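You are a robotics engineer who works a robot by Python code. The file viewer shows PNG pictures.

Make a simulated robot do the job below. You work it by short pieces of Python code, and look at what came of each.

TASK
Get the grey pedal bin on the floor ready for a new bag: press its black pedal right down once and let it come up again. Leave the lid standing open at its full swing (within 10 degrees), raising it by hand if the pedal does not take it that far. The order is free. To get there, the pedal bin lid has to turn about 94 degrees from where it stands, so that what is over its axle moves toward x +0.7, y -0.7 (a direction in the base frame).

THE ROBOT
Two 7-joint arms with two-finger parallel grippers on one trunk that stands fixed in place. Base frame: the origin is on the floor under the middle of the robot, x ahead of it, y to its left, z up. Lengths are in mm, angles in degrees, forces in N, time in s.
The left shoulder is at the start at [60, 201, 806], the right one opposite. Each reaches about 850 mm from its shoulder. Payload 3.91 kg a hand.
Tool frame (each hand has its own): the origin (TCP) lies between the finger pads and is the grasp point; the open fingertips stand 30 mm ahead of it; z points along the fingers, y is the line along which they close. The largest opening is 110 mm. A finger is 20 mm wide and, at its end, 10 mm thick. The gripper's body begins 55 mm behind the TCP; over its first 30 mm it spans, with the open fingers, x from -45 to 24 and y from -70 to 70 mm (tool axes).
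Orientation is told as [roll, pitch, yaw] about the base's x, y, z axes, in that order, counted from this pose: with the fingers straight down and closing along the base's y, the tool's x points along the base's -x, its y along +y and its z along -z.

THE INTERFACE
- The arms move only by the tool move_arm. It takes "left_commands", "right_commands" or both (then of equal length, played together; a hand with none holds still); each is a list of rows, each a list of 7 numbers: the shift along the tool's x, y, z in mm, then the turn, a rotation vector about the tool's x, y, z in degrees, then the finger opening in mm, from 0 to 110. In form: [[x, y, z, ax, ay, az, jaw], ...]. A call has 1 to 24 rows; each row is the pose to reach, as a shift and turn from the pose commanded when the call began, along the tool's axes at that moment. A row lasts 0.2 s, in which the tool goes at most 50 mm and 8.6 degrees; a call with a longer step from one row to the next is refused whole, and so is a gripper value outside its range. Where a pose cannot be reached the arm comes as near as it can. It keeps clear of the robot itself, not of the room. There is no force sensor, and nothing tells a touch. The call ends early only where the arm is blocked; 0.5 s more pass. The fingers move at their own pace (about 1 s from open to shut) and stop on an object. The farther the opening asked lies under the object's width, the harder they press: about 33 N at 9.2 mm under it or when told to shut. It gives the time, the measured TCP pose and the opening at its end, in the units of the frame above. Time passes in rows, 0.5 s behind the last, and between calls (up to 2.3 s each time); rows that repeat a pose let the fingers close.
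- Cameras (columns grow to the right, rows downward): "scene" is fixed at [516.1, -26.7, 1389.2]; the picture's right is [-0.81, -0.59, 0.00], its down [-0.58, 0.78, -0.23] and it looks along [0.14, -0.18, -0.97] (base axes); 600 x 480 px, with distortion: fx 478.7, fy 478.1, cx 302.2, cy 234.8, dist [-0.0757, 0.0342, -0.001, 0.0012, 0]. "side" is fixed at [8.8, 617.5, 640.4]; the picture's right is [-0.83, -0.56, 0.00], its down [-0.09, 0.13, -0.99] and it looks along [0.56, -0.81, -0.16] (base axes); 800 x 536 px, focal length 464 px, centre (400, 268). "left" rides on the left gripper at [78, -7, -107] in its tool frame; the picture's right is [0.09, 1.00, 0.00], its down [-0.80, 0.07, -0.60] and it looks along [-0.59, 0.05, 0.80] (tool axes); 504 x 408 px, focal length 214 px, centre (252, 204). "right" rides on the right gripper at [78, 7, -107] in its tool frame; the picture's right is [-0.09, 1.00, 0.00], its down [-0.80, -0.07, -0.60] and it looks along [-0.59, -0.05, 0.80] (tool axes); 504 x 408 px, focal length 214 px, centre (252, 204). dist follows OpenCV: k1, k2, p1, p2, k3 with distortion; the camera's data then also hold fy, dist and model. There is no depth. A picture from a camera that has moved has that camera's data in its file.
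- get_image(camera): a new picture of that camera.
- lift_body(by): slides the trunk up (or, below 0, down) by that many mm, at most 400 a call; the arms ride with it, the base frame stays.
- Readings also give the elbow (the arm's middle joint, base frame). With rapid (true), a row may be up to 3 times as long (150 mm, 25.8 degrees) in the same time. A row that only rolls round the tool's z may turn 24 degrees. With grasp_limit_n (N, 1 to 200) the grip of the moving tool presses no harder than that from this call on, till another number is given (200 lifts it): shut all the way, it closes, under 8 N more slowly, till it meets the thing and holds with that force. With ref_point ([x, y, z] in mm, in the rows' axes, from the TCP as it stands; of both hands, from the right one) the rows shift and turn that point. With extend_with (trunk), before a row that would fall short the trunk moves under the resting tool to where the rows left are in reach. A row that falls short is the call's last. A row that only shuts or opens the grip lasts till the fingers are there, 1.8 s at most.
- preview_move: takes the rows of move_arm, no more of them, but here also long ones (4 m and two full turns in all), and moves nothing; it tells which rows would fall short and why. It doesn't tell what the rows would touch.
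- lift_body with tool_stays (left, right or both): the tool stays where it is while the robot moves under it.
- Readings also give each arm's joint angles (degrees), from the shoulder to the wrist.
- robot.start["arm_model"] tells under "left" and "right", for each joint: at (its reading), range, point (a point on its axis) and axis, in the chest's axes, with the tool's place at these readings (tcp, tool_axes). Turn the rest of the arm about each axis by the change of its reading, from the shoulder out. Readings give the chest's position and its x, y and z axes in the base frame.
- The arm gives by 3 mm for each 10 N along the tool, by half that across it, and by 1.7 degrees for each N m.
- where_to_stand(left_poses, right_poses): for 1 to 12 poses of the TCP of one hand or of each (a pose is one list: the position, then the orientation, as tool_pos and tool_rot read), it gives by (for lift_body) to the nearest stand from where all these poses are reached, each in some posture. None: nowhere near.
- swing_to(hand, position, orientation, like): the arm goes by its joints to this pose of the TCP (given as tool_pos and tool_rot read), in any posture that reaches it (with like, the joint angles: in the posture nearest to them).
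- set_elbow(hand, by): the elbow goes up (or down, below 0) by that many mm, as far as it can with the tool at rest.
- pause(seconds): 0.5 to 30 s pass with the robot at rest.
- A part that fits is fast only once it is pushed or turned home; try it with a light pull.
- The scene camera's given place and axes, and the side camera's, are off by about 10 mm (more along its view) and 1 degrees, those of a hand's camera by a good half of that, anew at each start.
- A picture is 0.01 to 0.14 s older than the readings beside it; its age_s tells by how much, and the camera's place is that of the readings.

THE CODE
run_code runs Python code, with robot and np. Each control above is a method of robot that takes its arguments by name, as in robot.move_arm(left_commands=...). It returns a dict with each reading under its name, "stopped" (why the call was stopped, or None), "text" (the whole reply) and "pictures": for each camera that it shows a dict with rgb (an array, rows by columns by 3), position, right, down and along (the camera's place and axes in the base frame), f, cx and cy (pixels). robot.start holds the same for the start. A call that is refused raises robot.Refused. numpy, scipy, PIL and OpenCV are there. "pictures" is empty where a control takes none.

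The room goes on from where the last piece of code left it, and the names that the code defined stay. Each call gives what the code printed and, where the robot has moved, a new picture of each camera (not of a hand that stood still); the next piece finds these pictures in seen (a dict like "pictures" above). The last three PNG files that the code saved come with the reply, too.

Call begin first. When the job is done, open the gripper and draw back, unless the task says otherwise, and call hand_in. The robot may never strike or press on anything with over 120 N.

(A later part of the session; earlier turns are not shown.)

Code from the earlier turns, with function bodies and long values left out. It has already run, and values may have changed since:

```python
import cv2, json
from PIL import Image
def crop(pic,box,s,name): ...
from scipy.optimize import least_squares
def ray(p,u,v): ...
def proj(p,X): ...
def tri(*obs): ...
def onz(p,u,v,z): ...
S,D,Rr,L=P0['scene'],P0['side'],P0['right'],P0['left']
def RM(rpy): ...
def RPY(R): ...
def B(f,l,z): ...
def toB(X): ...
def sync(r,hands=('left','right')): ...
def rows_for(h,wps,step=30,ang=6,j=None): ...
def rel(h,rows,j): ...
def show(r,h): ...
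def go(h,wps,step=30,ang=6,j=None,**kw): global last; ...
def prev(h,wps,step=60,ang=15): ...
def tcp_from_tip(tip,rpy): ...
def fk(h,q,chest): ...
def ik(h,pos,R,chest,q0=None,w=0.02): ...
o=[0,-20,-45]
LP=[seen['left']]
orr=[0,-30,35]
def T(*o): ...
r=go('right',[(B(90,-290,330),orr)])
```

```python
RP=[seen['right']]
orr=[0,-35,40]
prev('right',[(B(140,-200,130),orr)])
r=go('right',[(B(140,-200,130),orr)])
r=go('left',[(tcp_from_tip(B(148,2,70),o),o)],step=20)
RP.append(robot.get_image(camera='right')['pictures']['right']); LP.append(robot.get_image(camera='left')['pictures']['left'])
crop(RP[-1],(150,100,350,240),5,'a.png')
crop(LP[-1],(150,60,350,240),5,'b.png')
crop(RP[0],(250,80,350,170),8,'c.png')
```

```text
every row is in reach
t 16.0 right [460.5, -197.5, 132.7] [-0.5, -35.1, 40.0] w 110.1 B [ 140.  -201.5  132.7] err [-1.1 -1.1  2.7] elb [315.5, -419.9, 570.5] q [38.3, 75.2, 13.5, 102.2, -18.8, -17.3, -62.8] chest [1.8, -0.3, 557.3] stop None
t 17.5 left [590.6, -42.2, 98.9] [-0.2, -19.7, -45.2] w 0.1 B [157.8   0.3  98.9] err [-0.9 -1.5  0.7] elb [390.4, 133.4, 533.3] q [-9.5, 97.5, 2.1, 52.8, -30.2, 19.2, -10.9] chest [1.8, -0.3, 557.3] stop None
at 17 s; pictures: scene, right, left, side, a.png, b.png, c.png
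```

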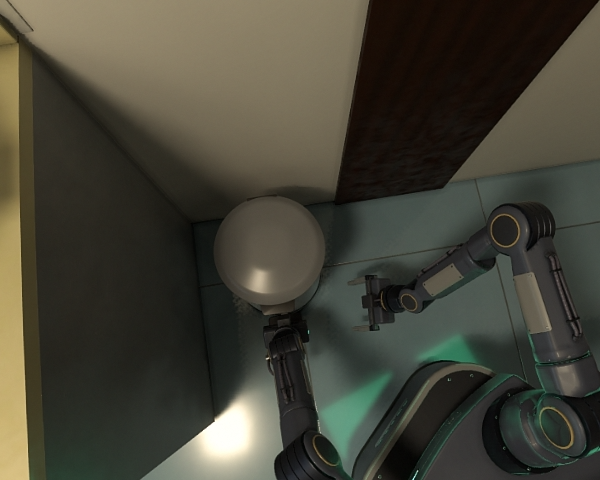

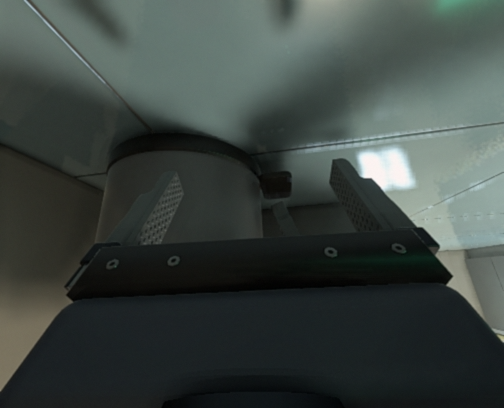

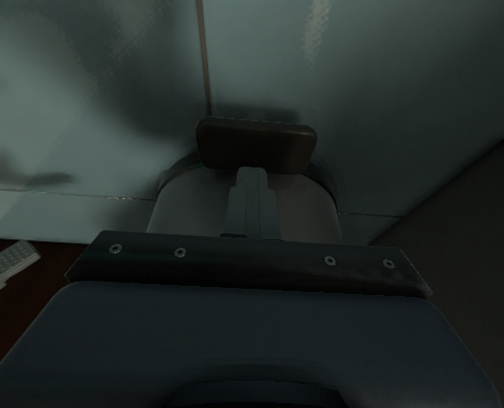

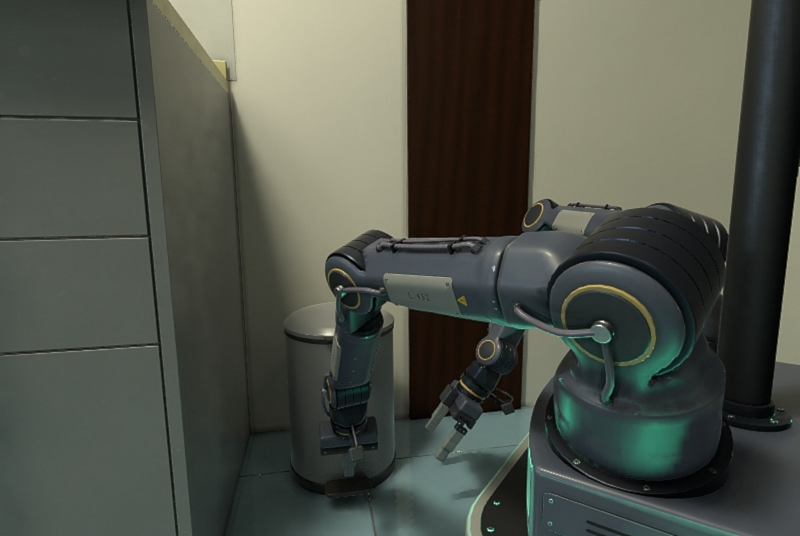

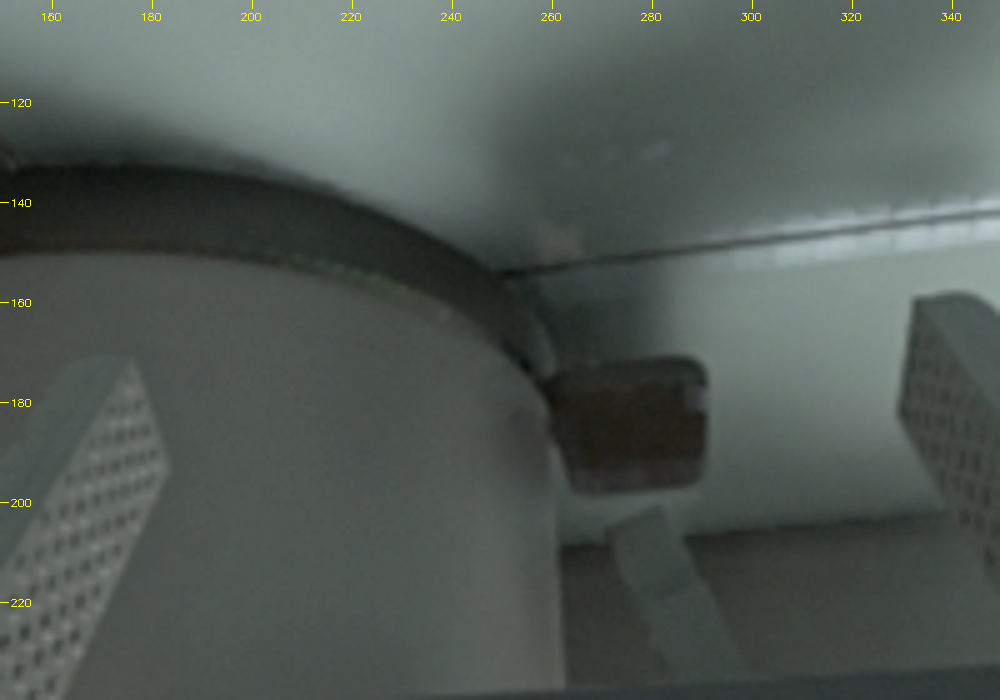

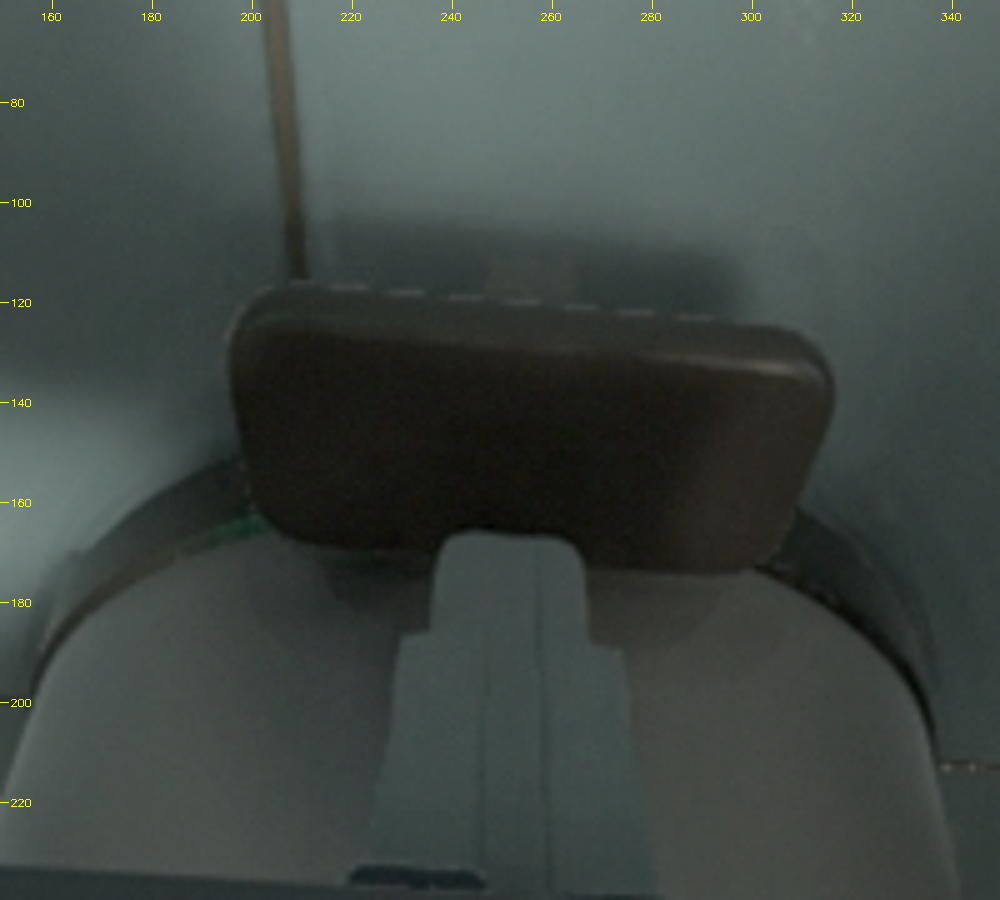

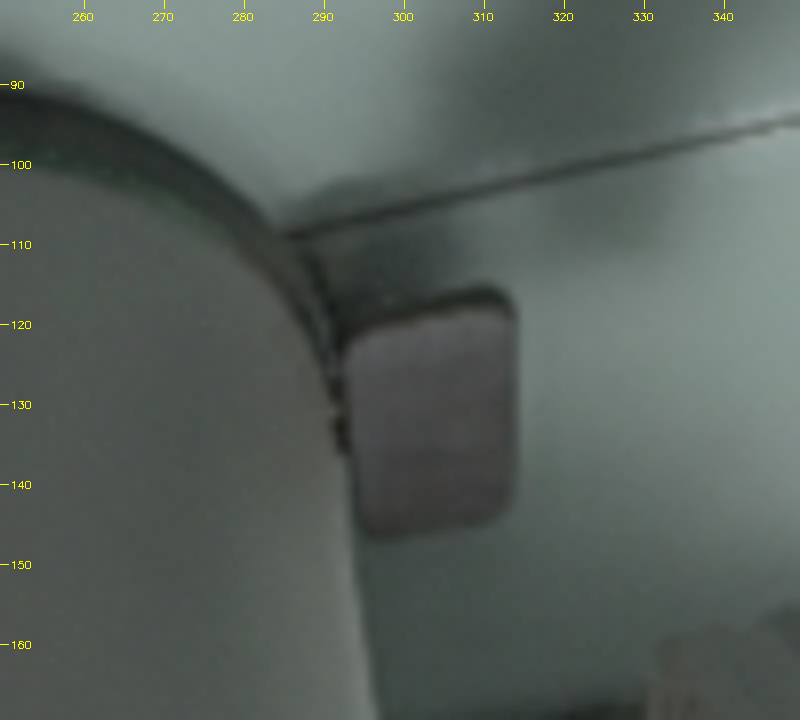

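```python
def gam(a,g=0.7): return ((a/255.)**g*255).astype(np.uint8)
def tile(items,name,ncol):
    h=max(i.shape[0] for i in items); w=max(i.shape[1] for i in items)
    nr=(len(items)+ncol-1)//ncol; out=np.zeros((nr*h,ncol*w,3),np.uint8)
    for k,i in enumerate(items): out[(k//ncol)*h:(k//ncol)*h+i.shape[0],(k%ncol)*w:(k%ncol)*w+i.shape[1]]=i
    Image.fromarray(out).save(name)
def cut(p,box,s): return gam(cv2.resize(p['rgb'][box[1]:box[3],box[0]:box[2]],None,fx=s,fy=s,interpolation=cv2.INTER_CUBIC))
def pic(c): return robot.get_image(camera=c)['pictures'][c]
log=[]
def press(zs,f=144,step=3):
    a=[];b=[]
    for z in zs:
        r=go('left',[(tcp_from_tip(B(f,2,z),o),o)],step=step)
        tip=np.array(r['left_tool_pos'])+30*RM(r['left_tool_rot'])[:,2]
        print('   z cmd',z,'tip',toB(tip))
        ps={c:pic(c) for c in ('scene','right','side','left')}; log.append((z,toB(tip),ps))
        a.append(cut(ps['right'],(210,130,320,230),4)); b.append(cut(ps['scene'],(190,130,350,340),2))
        if r['stopped']: break
    tile(a,'a.png',3); tile(b,'b.png',3)
go('left',[(tcp_from_tip(B(144,2,55),o),o)],step=8)
press([48,42,36])
```

```text
t 18.2 left [593.1, -43.8, 83.7] [-0.3, -19.7, -45.2] w 0.1 B [154.9   0.9  83.7] err [-1.2 -0.3  0.5] elb [385.9, 128.7, 519.7] q [-8.9, 100.6, 2.9, 48.6, -30.2, 20.2, -12.1] chest [1.8, -0.3, 557.3] stop None
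t 19.0 left [595.0, -45.2, 76.9] [-0.2, -19.9, -45.2] w 0.1 B [152.6   1.3  76.9] err [ 0.7 -1.7  0.7] elb [385.4, 132.8, 507.2] q [-8.5, 102.1, 3.2, 46.7, -30.2, 20.6, -12.8] chest [1.8, -0.3, 557.3] stop None
   z cmd 48 tip [142.4   1.1  48.7]
t 19.8 left [593.7, -45.1, 75.8] [-0.3, -19.8, -45.1] w 0.1 B [153.6   0.4  75.8] err [-0.6 -1.6  5.6] elb [385.5, 130.3, 507.9] q [-8.5, 102.4, 3.3, 46.3, -30.2, 20.9, -12.9] chest [1.2, -0.3, 557.5] stop None
   z cmd 42 tip [143.4   0.2  47.6]
t 20.7 left [593.8, -44.8, 70.2] [-0.4, -19.7, -45.1] w 0.1 B [153.7   0.7  70.2] err [-0.5 -1.3  6. ] elb [387.1, 133.3, 500.4] q [-8.2, 103.3, 3.6, 45.1, -30.2, 21.2, -13.4] chest [1.3, -0.3, 557.3] stop None
   z cmd 36 tip [143.6   0.5  42. ]
at 21 s; pictures: scene, left, side, a.png, b.png
```

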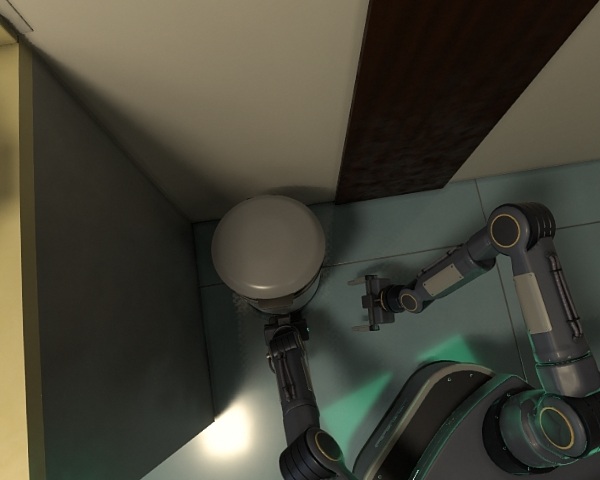

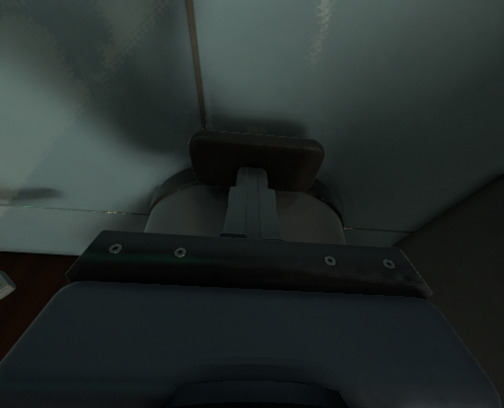

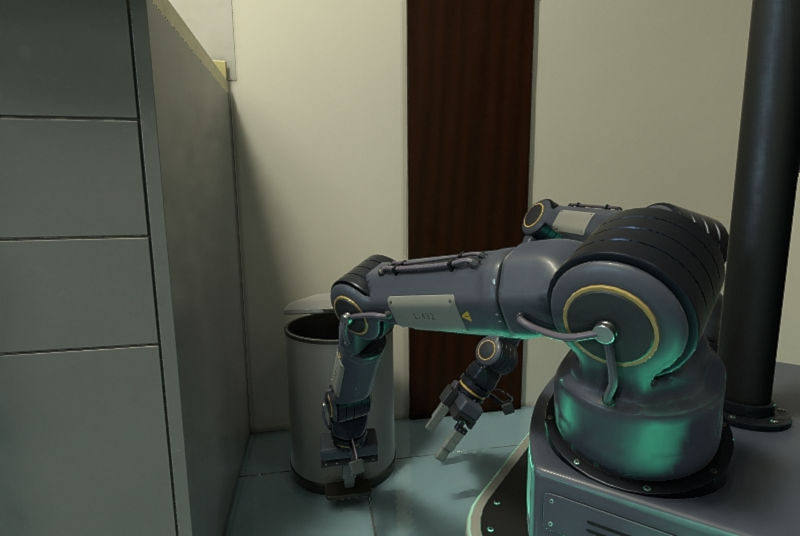

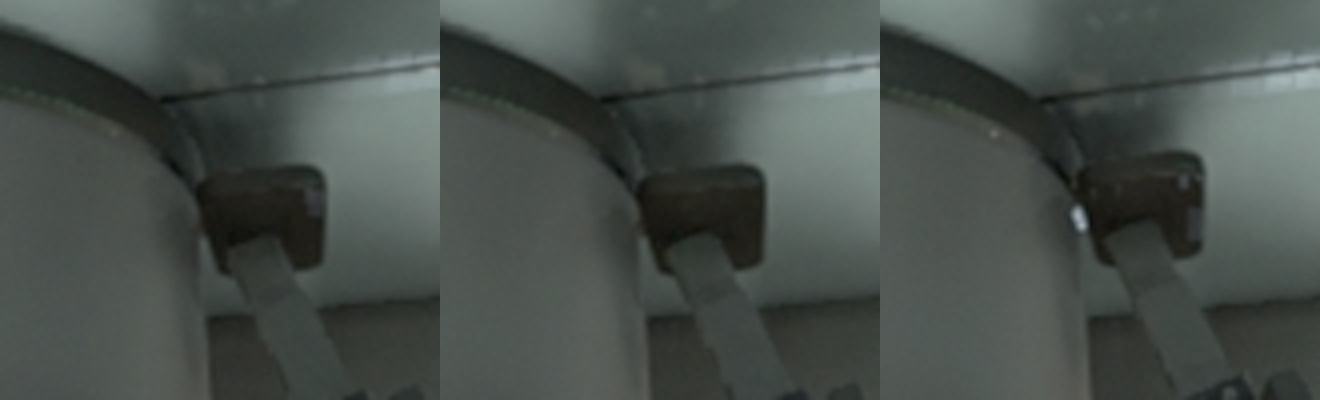

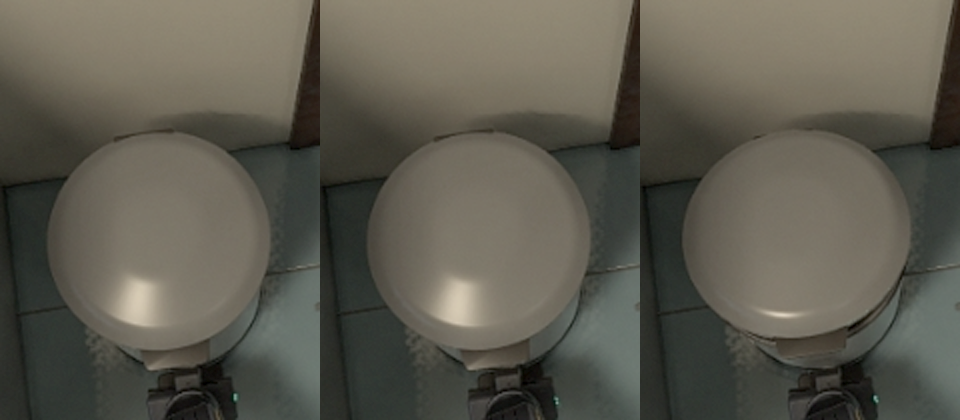

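```python
press([30,25,20],step=2)
```

```text
t 21.8 left [593.4, -45.2, 63.2] [-0.3, -19.8, -45.1] w 0.1 B [153.7   0.1  63.2] err [-0.9 -1.7  5. ] elb [385.2, 130.2, 493.7] q [-7.9, 104.6, 3.8, 43.5, -30.2, 21.4, -13.9] chest [1.4, -0.3, 557.2] stop None
   z cmd 30 tip [143.6  -0.   35. ]
t 22.9 left [593.9, -46.4, 57.9] [-0.1, -19.9, -45.0] w 0.1 B [152.5  -0.4  57.9] err [-0.4 -2.9  4.7] elb [382.9, 129.2, 488.5] q [-7.7, 105.5, 3.8, 42.5, -30.2, 21.1, -14.1] chest [1.5, -0.3, 557.2] stop None
   z cmd 25 tip [142.3  -0.4  29.7]
t 24.1 left [594.7, -45.5, 52.6] [-0.3, -19.9, -45.2] w 0.1 B [152.6   0.8  52.6] err [ 0.4 -2.   4.4] elb [382.5, 128.4, 482.7] q [-7.3, 106.8, 4.3, 40.9, -30.2, 21.5, -15.0] chest [1.5, -0.3, 557.3] stop None
   z cmd 20 tip [142.4   0.7  24.4]
at 24 s; pictures: scene, left, side, a.png, b.png
```

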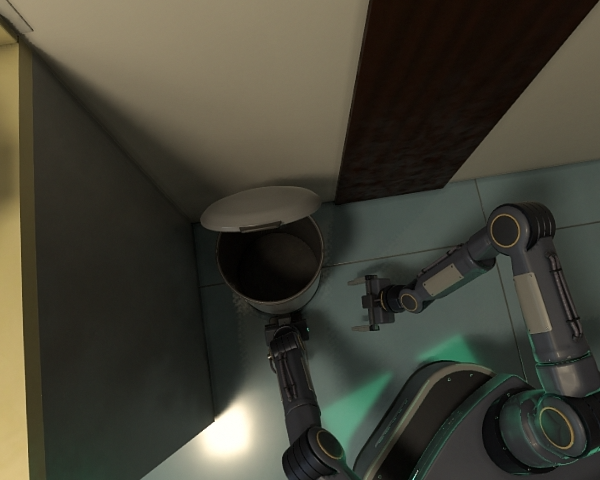

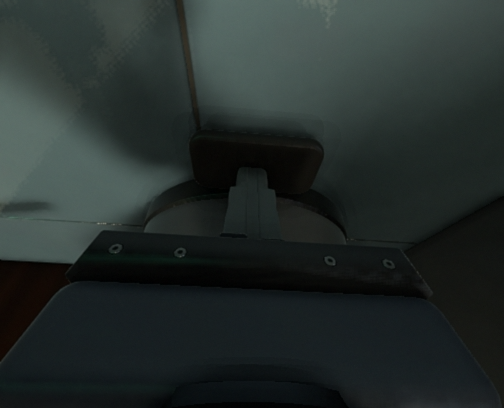

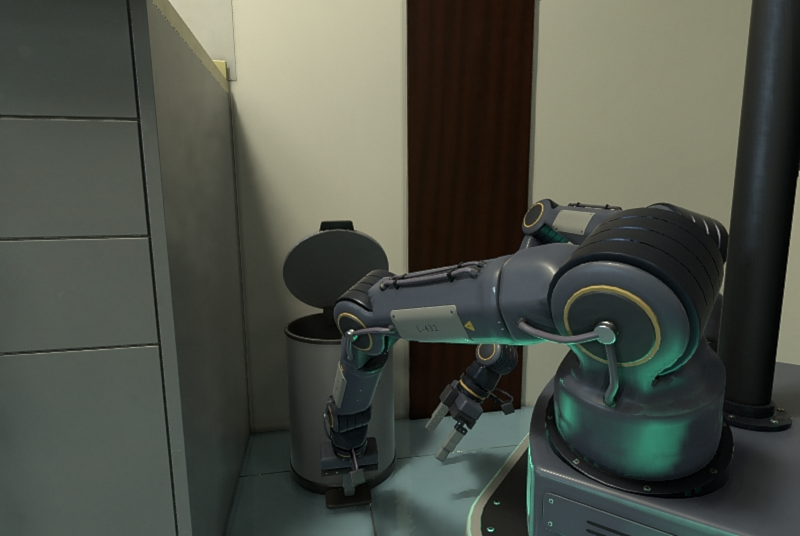

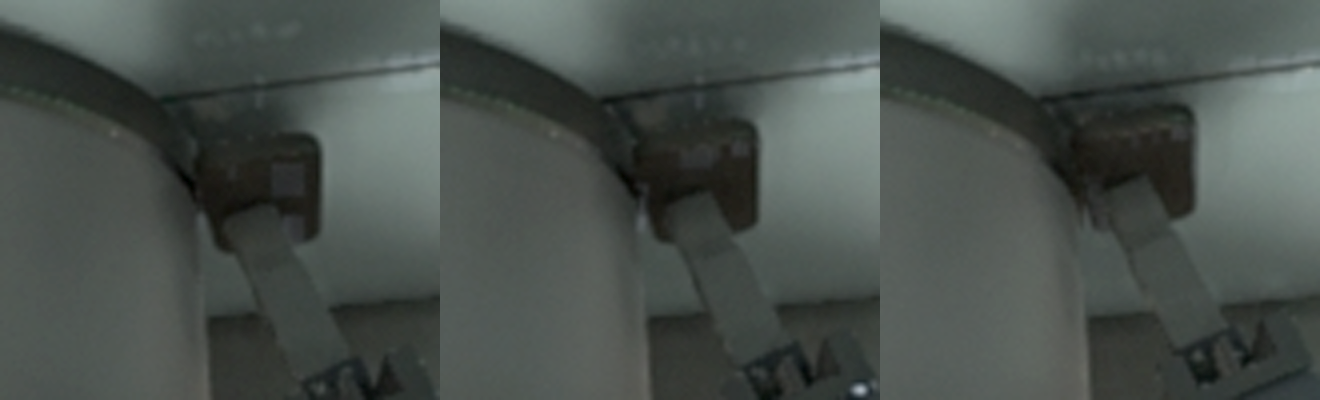

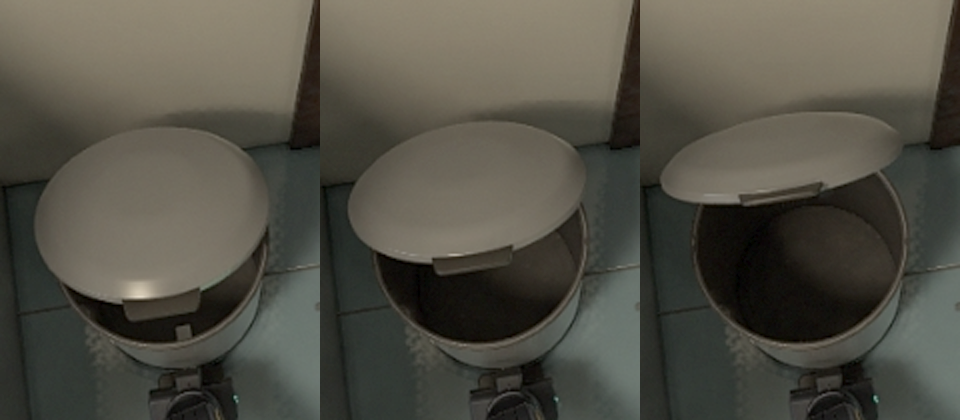

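```python
press([17,14,11],step=1.5)
```

```text
t 25.1 left [595.6, -46.4, 47.9] [-0.3, -19.9, -45.0] w 0.1 B [151.3   0.8  47.9] err [ 1.3 -2.9  2.7] elb [378.3, 130.0, 475.4] q [-7.1, 107.4, 4.6, 40.0, -30.2, 21.8, -15.3] chest [1.6, -0.3, 557.2] stop None
   z cmd 17 tip [141.1   0.7  19.7]
t 25.7 left [594.0, -44.9, 48.3] [-0.3, -19.9, -45.0] w 0.1 B [153.5   0.8  48.3] err [-0.3 -1.4  6.1] elb [380.2, 131.6, 477.4] q [-7.0, 107.7, 4.7, 39.5, -30.2, 21.9, -15.5] chest [1.4, -0.3, 557.4] stop None
   z cmd 14 tip [143.3   0.6  20.1]
t 26.3 left [594.0, -44.9, 48.2] [-0.3, -19.9, -45.0] w 0.1 B [153.5   0.8  48.2] err [-0.3 -1.4  9. ] elb [381.0, 126.3, 473.9] q [-7.1, 107.8, 4.6, 39.4, -30.2, 22.0, -15.4] chest [1.1, -0.3, 557.5] stop None
   z cmd 11 tip [143.3   0.6  20. ]
at 26 s; pictures: scene, left, side, a.png, b.png
```

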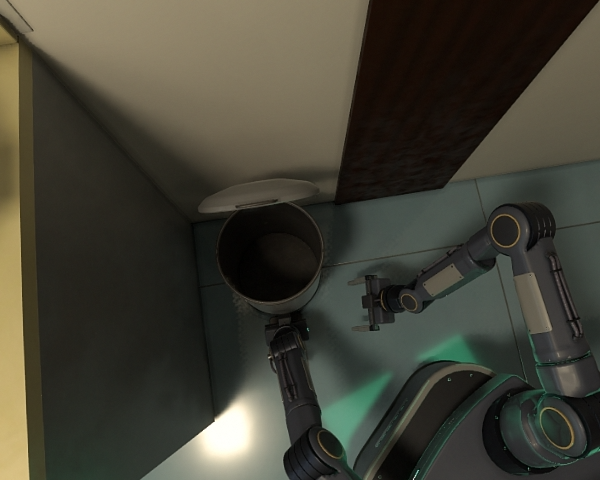

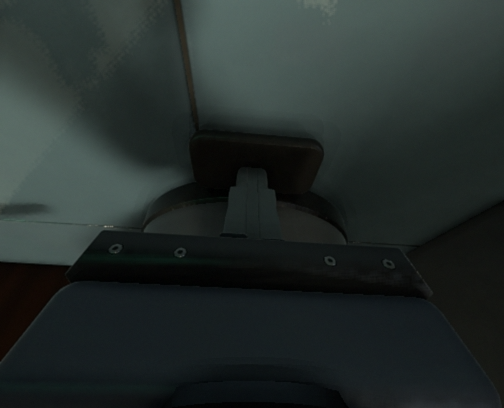

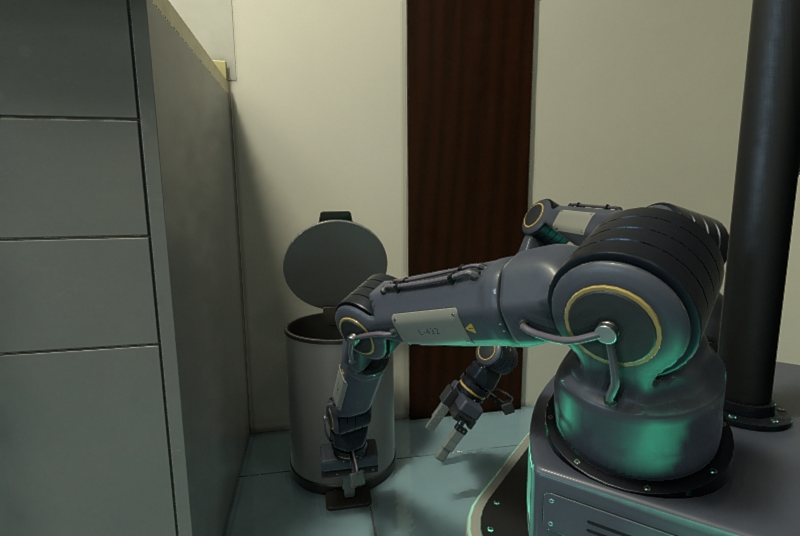

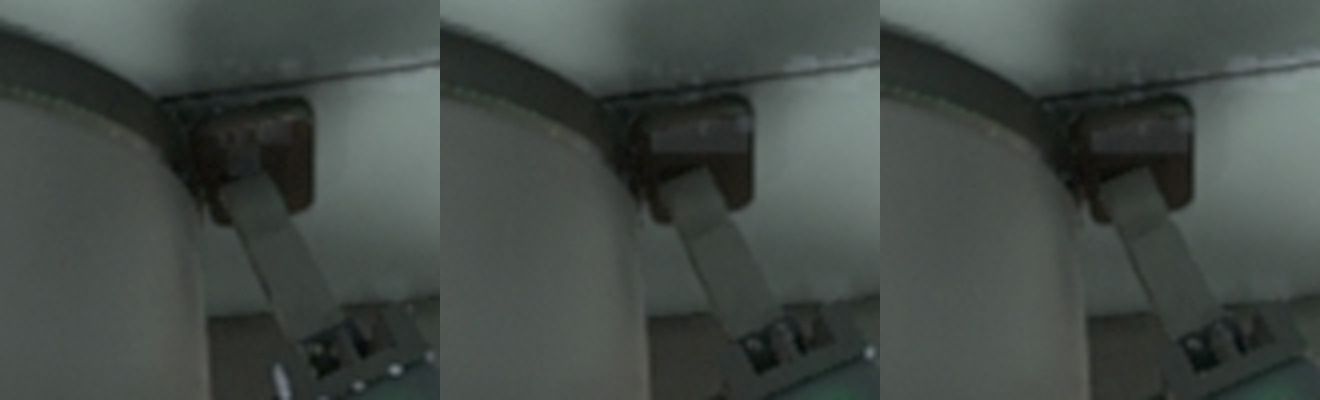

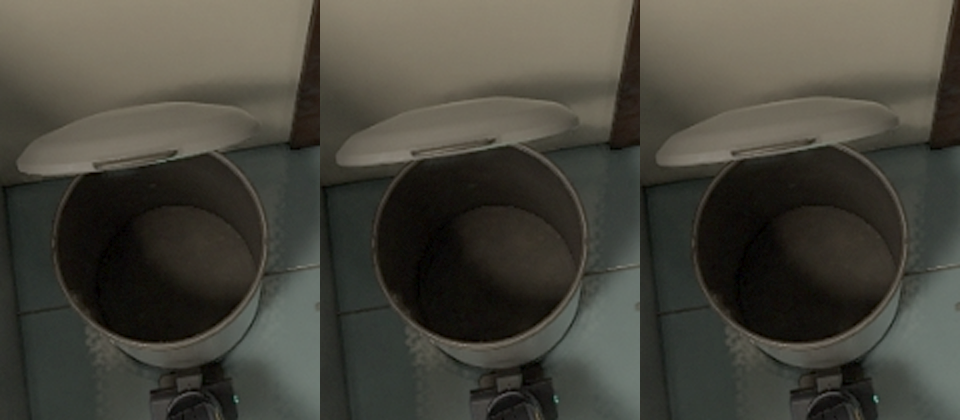

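```python
crop(seen['scene'],(185,160,335,320),6,'a.png')
crop(seen['side'],(270,200,410,350),6,'b.png')
crop(log[5][2]['side'],(270,200,410,350),6,'c.png')
H70=dict(seen)
```

```text
at 26 s; pictures: a.png, b.png, c.png
```

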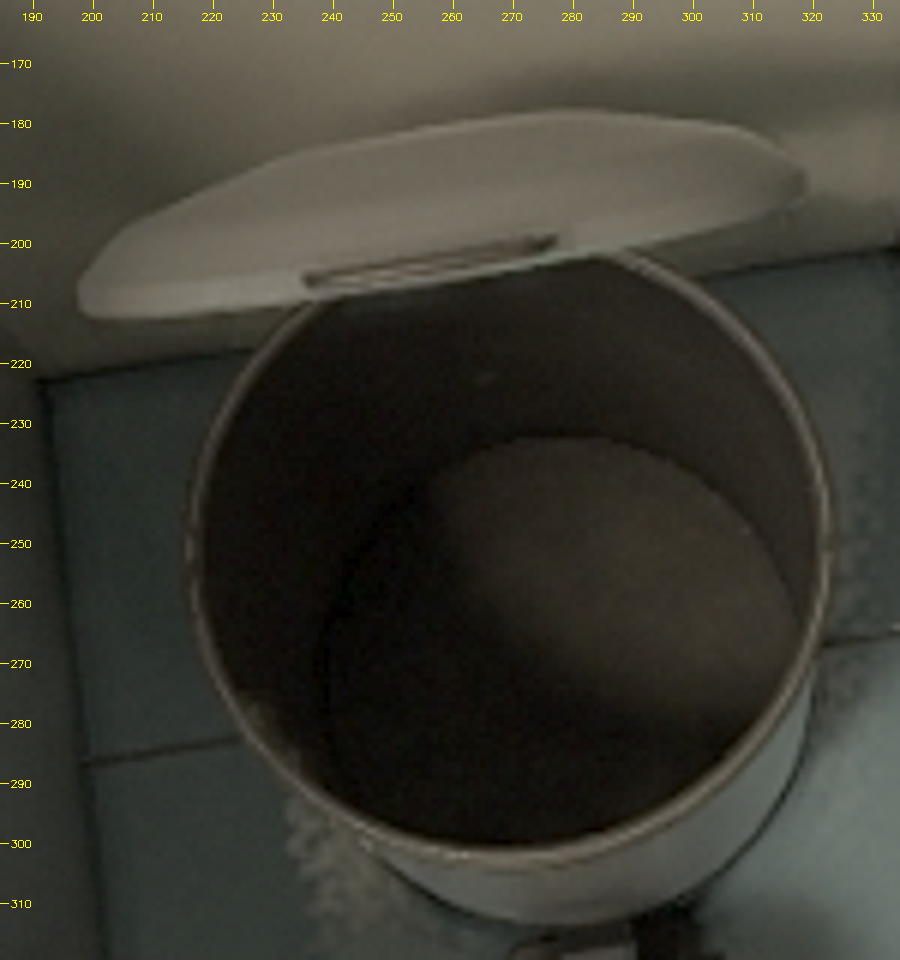

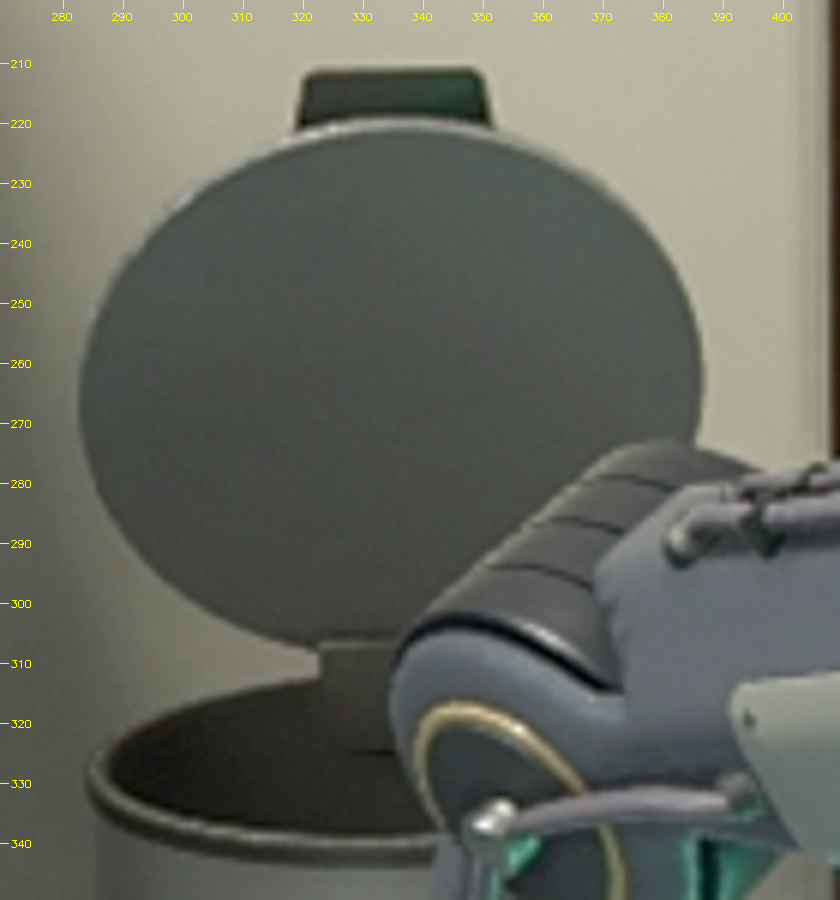

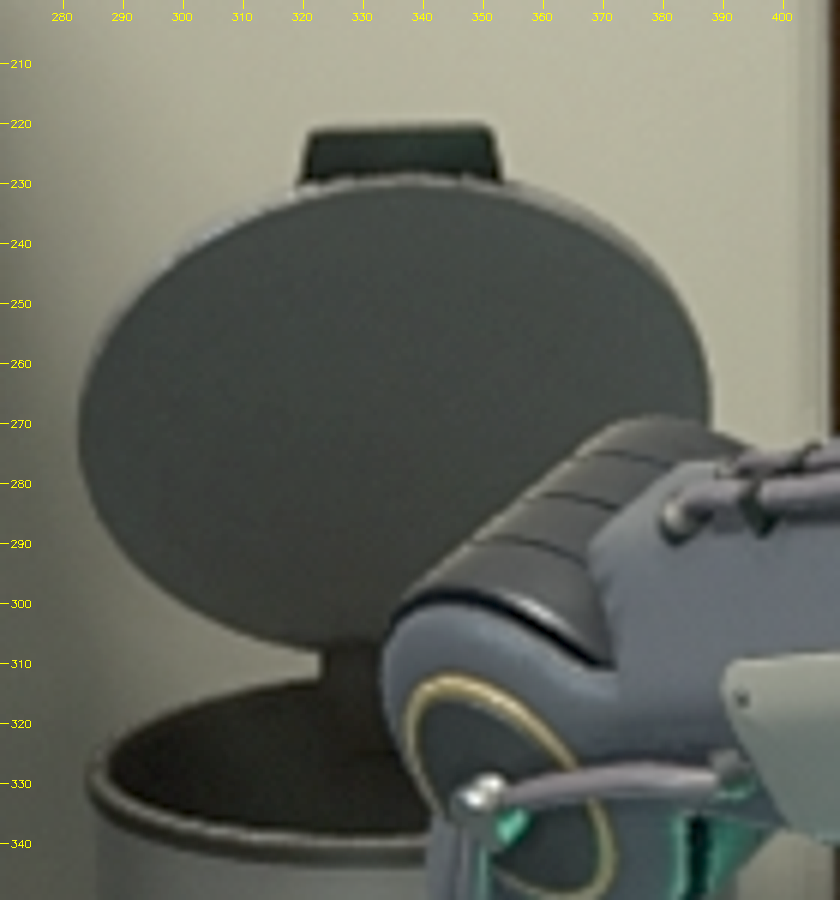

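```python
t70=T((S,255.5,203),(D,334.8,211));t55=T((S,260,227.3),(D,336.2,220.7));t0=T((S,278.7,312.2),(D,343.5,339.3))
print(t0,t55,t70)
# hinge: ray of scene camera at z~350
print([toB(onz(S,261.5,197,z)) for z in (345,355,365)])
P=np.array([t0[0],t55[0],t70[0]])[:,[0,2]]
for hz in (345,355,365):
    s=least_squares(lambda x:np.linalg.norm(P-[x[0],hz],axis=1)-x[1],[-120,260]); print(hz,s.x,s.fun,np.degrees(np.arctan2(P[:,1]-hz,P[:,0]-s.x[0])))
print('wall',toB([1000,-115,0]),toB([692,-428,0]))
ch=np.array([1.5,0,557.])
for oo in ([0,-60,-20],[0,-75,-10],[0,-75,0],[0,-90,0],[0,-60,0],[0,-60,-45],[0,-75,-25]):
    out=[]
    for tip in (B(0,-40,520),B(-140,-40,540)):
        p=tcp_from_tip(tip,oo); q,e=ik('right',p,RM(oo),ch); _,_,pts=fk('right',q,ch)
        print(oo,q,round(e,1),'wrist',toB(pts[5]),'elbow',toB(pts[3]),robot.where_to_stand(right_poses=[[*p,*oo]])['text'])
```

```text
(array([142. ,  -0. , 350.9]), array([2.3, 2.3])) (array([  8.6,   2.9, 578.2]), array([2., 2.])) (array([-30.4,   3.8, 597.8]), array([1.8, 1.8]))
[array([-122.8,    0.4,  345. ]), array([-119.5,    0. ,  355. ]), array([-116.2,   -0.4,  365. ])]
345 [-129.2  271.2] [ 0.1 -0.3  0.2] [ 1.3 59.4 68.6]
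355 [-114.2  255.9] [ 0.3 -1.2  0.9] [-0.9 61.2 71. ]
365 [-99.2 241.1] [ 0.5 -2.2  1.7] [-3.3 63.2 73.5]
wall [-183.1  238.3    0. ] [-186.7 -200.8    0. ]
[0, -60, -20] [  -2.8   40.3   16.7   95.1 -112.    50.   108.6] 0.1 wrist [ 184.5 -125.9  637.5] elbow [ 211.4 -388.5  803.9] by: 0.0
[0, -60, -20] [-29.7  56.8 -53.9  70.5  -1.6   7.8  28.2] 0.0 wrist [  44.4 -126.   657.6] elbow [ 295.5 -265.3  779.6] by: 100.0
[0, -75, -10] [-27.3  42.8 -24.2 105.2  29.4 -41.5 -21.5] 0.0 wrist [ 185.9 -170.2  580.9] elbow [ 286.7 -333.4  827. ] by: 0.0
[0, -75, -10] [-12.5  47.4 -24.7  81.5  14.6 -23.5 -14. ] 0.0 wrist [  45.9 -170.2  600.9] elbow [ 229.6 -335.5  791.4] by: 0.0
[0, -75, 0] [-13.1  38.  -12.1 106.9  10.4 -39.5 -19.3] 0.0 wrist [ 160.5 -200.5  580.9] elbow [ 244.4 -377.2  824. ] by: 0.0
[0, -75, 0] [  4.6  43.6  -4.   81.1  -8.  -20.8 -11.1] 0.0 wrist [  20.5 -200.5  600.9] elbow [ 184.9 -394.9  781.3] by: 0.0
[0, -90, 0] [ -1.8  45.3  -1.5 108.4   0.9 -63.6 -19.4] 0.0 wrist [ 166.1 -206.2  520.1] elbow [ 198.7 -369.9  783.7] by: 0.0
[0, -90, 0] [ 12.7  49.1   4.6  83.7 -14.1 -42.8 -13.1] 0.0 wrist [  26.1 -206.2  540.1] elbow [ 153.9 -402.   746.7] by: 0.0
[0, -60, 0] [-31.3  38.  -34.7 100.    9.3 -11.8  -7.4] 0.0 wrist [ 143.8 -183.9  637.6] elbow [ 302.7 -354.4  845. ] by: 0.0
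[0, -60, 0] [ -1.4  42.6 -10.5  72.3 -13.4   4.2  -1. ] 0.0 wrist [   3.9 -183.9  657.6] elbow [ 202.7 -382.2  793.5] by: 0.0
[0, -60, -45] [-55.6  72.4 -69.4  78.5 -18.2  32.8  80.7] 0.0 wrist [203.5 -39.9 637.5] elbow [ 444.2 -206.9  744.9] by: 0.0
[0, -60, -45] [-27.9  64.6 -47.2  53.3 -39.6  40.   78.7] 0.0 wrist [ 63.5 -39.9 657.5] elbow [ 290.  -236.7  743. ] by: 100.0
[0, -75, -25] [-36.1  49.6 -28.4  98.6  59.3 -46.  -34.6] 0.0 wrist [ 213.3 -117.7  580.9] elbow [ 321.5 -292.6  815.5] by: 0.0
[0, -75, -25] [-37.5  71.  -70.   77.   35.4  -9.2  11.9] 0.0 wrist [  73.3 -117.7  600.9] elbow [ 344.4 -205.4  727.9] by: 0.0
at 26 s; pictures: scene, side
```

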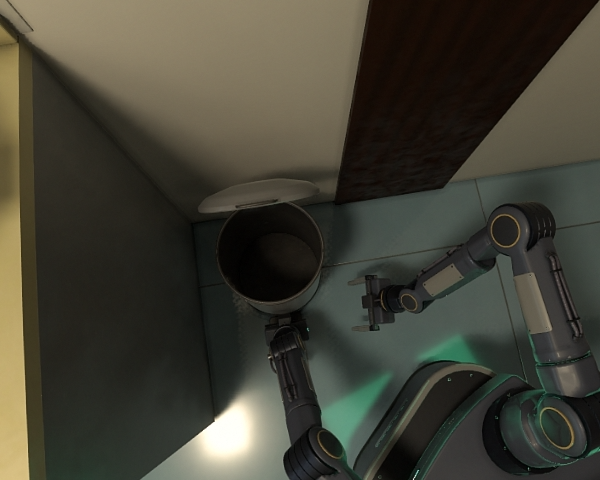

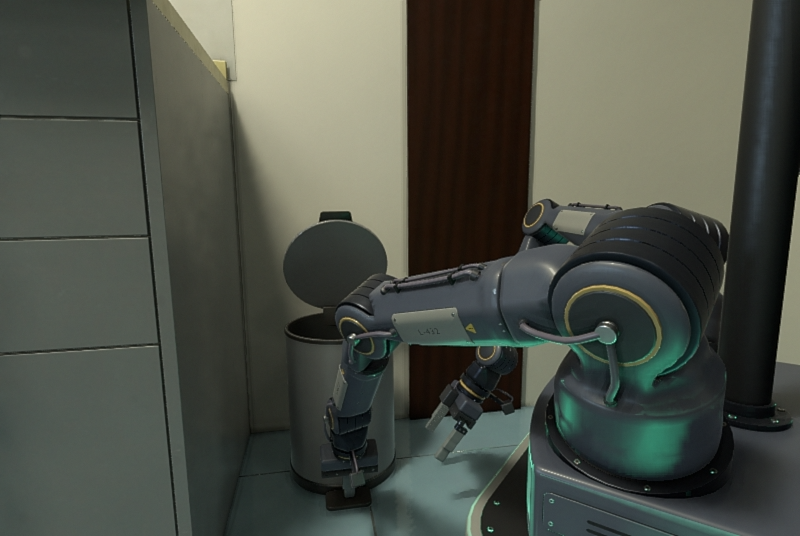

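```python
o3=[0,-80,-15]
w=[(B(140,-240,300),[0,-45,30]),(B(110,-220,480),[0,-65,15]),(B(70,-90,545),o3)]
prev('right',w+[(tcp_from_tip(B(-135,-15,550),o3),o3)],step=70,ang=20)
r=go('right',w[:2],j=0); show(r,'left')
```

```text
every row is in reach
t 29.4 right [469.3, -232.6, 481.6] [-0.2, -65.1, 15.1] w 0.0 B [ 109.  -220.1  481.6] err [ 0.6 -0.8  1.6] elb [136.2, -425.4, 798.8] q [58.9, 25.9, 48.2, 136.5, -11.9, -31.9, -37.8] chest [-0.0, 1.1, 556.8] stop None
t 29.4 left [594.1, -45.0, 48.2] [-0.2, -19.9, -45.1] w 0.1 B [153.4   0.8  48.2] err [-0.2 -1.5  9. ] elb [378.8, 128.5, 470.9] q [-7.1, 107.7, 4.6, 39.5, -30.1, 22.0, -15.4] chest [-0.0, 1.1, 556.8] stop None
at 29 s; pictures: scene, right, side
```

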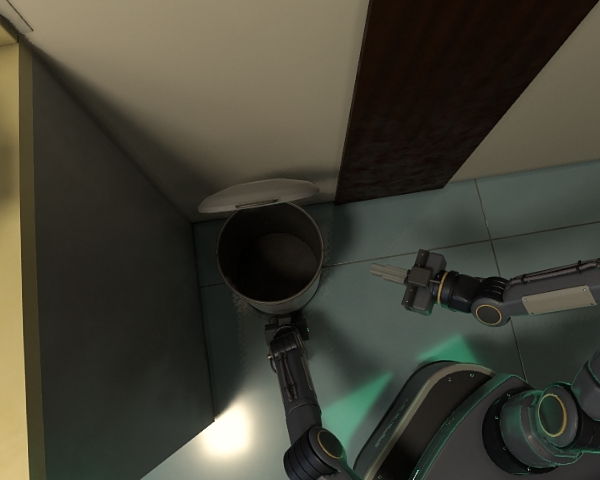

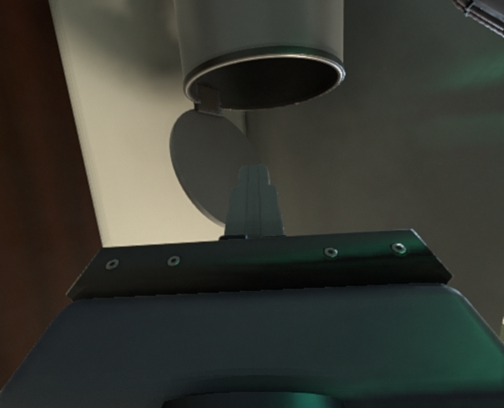

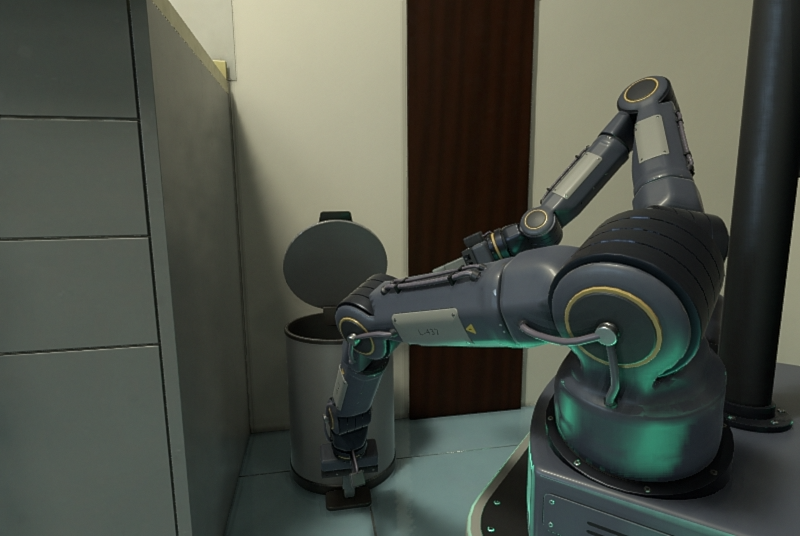

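```python
RP.append(seen['right'])
r=go('right',[(B(70,-90,535),o3)])
RP.append(pic('right'))
r=go('right',[(tcp_from_tip(B(-15,-10,530),o3),o3)],step=15)
RP.append(pic('right'))
crop(RP[-3],(150,30,360,240),4,'a.png');crop(RP[-2],(100,0,360,240),4,'b.png')
```

```text
t 30.9 right [588.6, -167.1, 537.1] [0.4, -80.1, -15.6] w 0.0 B [ 70.9 -89.4 537.1] err [-0.3  1.   2.1] elb [293.6, -344.9, 757.6] q [16.5, 45.6, 39.6, 116.3, 30.3, -77.6, -55.4] chest [-0.3, 0.6, 556.3] stop None
t 32.5 right [677.4, -162.7, 536.7] [0.3, -80.1, -15.4] w 0.0 B [ 11.2 -23.5 536.7] err [0.4 1.3 1.5] elb [320.3, -328.2, 725.8] q [13.6, 52.7, 37.2, 97.1, 29.5, -67.2, -62.0] chest [-0.2, 0.6, 556.4] stop None
at 33 s; pictures: scene, right, side, a.png, b.png
```

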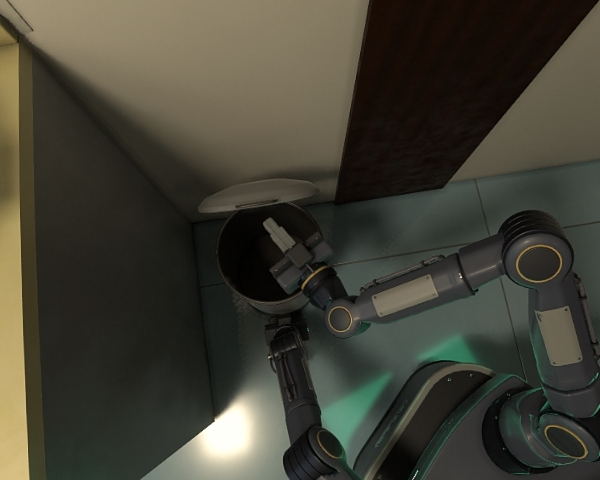

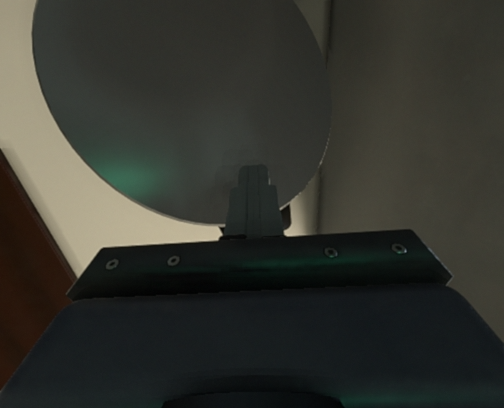

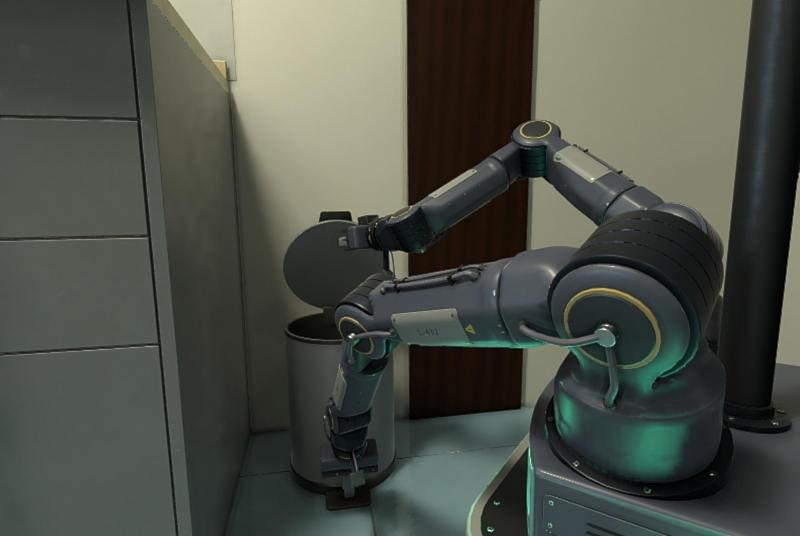

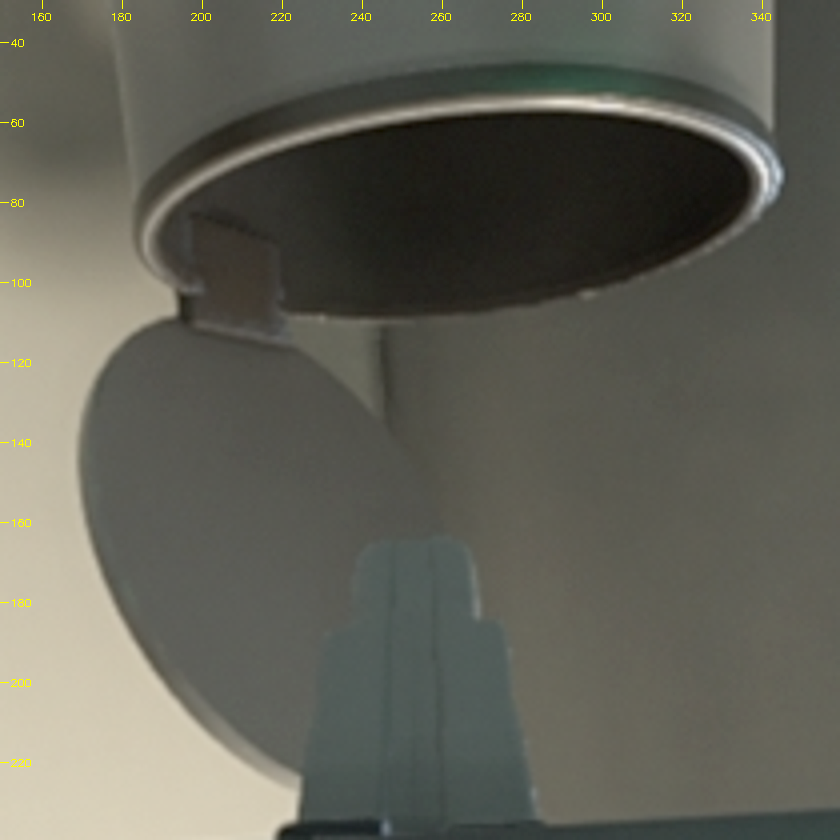

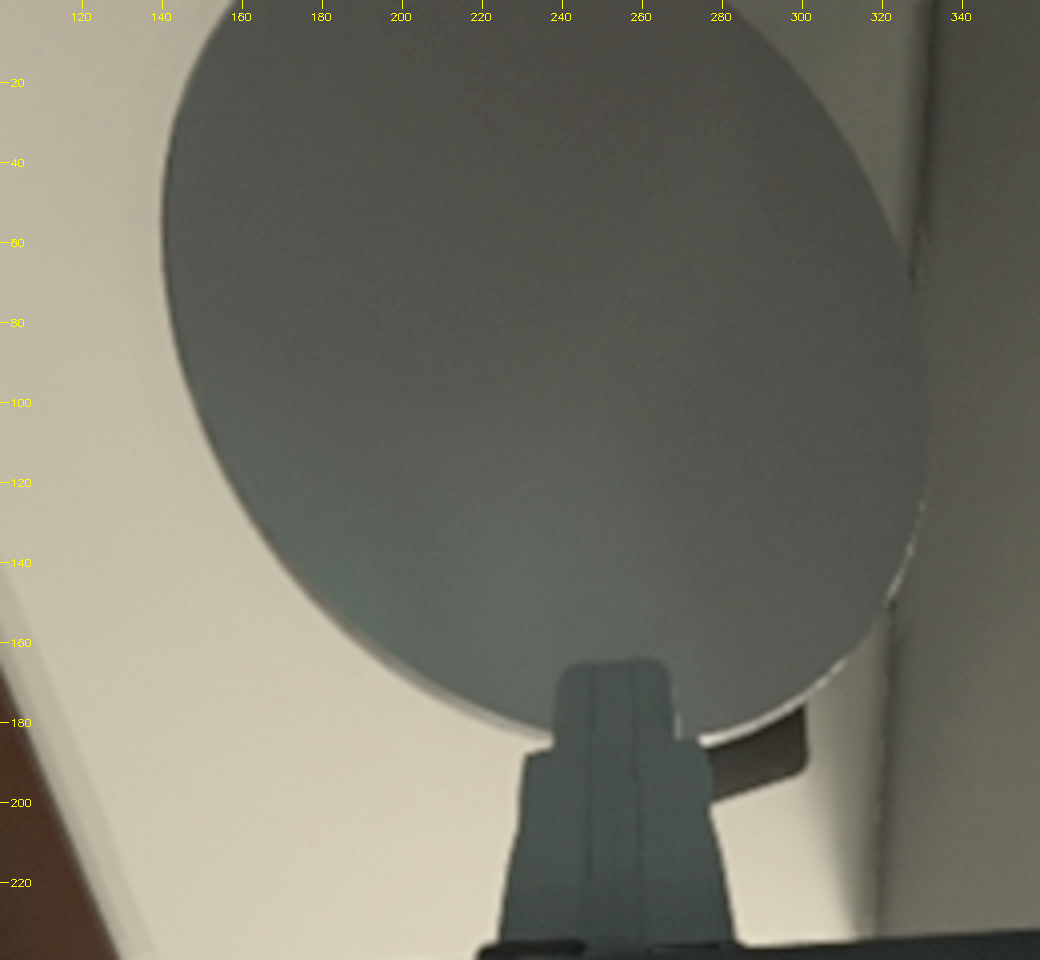

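```python
def arc(a,rad=192): return tcp_from_tip(B(-122+8+rad*np.cos(np.radians(a)),-8,350+rad*np.sin(np.radians(a))),o3)
r=go('right',[(arc(67),o3)],step=6)
r=go('right',[(arc(a),o3) for a in (70,74,78,82)],step=4)
crop(pic('scene'),(185,130,335,320),5,'a.png');crop(pic('side'),(270,190,410,350),6,'b.png')
```

```text
t 33.8 right [695.6, -180.0, 532.9] [0.6, -80.1, -15.6] w 0.0 B [-13.9 -22.9 532.9] err [ 0.2 -0.4  1. ] elb [323.8, -337.9, 718.1] q [15.3, 53.8, 37.4, 93.6, 28.1, -63.6, -63.1] chest [2.1, 0.5, 554.7] stop None
t 37.2 right [729.7, -213.1, 548.0] [0.5, -80.1, -15.5] w 0.0 B [-61.4 -22.2 548. ] err [0.2 0.6 2.7] elb [320.2, -346.6, 718.8] q [16.9, 53.3, 36.1, 86.0, 28.7, -54.9, -65.8] chest [2.1, 0.5, 554.7] stop None
at 37 s; pictures: scene, right, side, a.png, b.png
```

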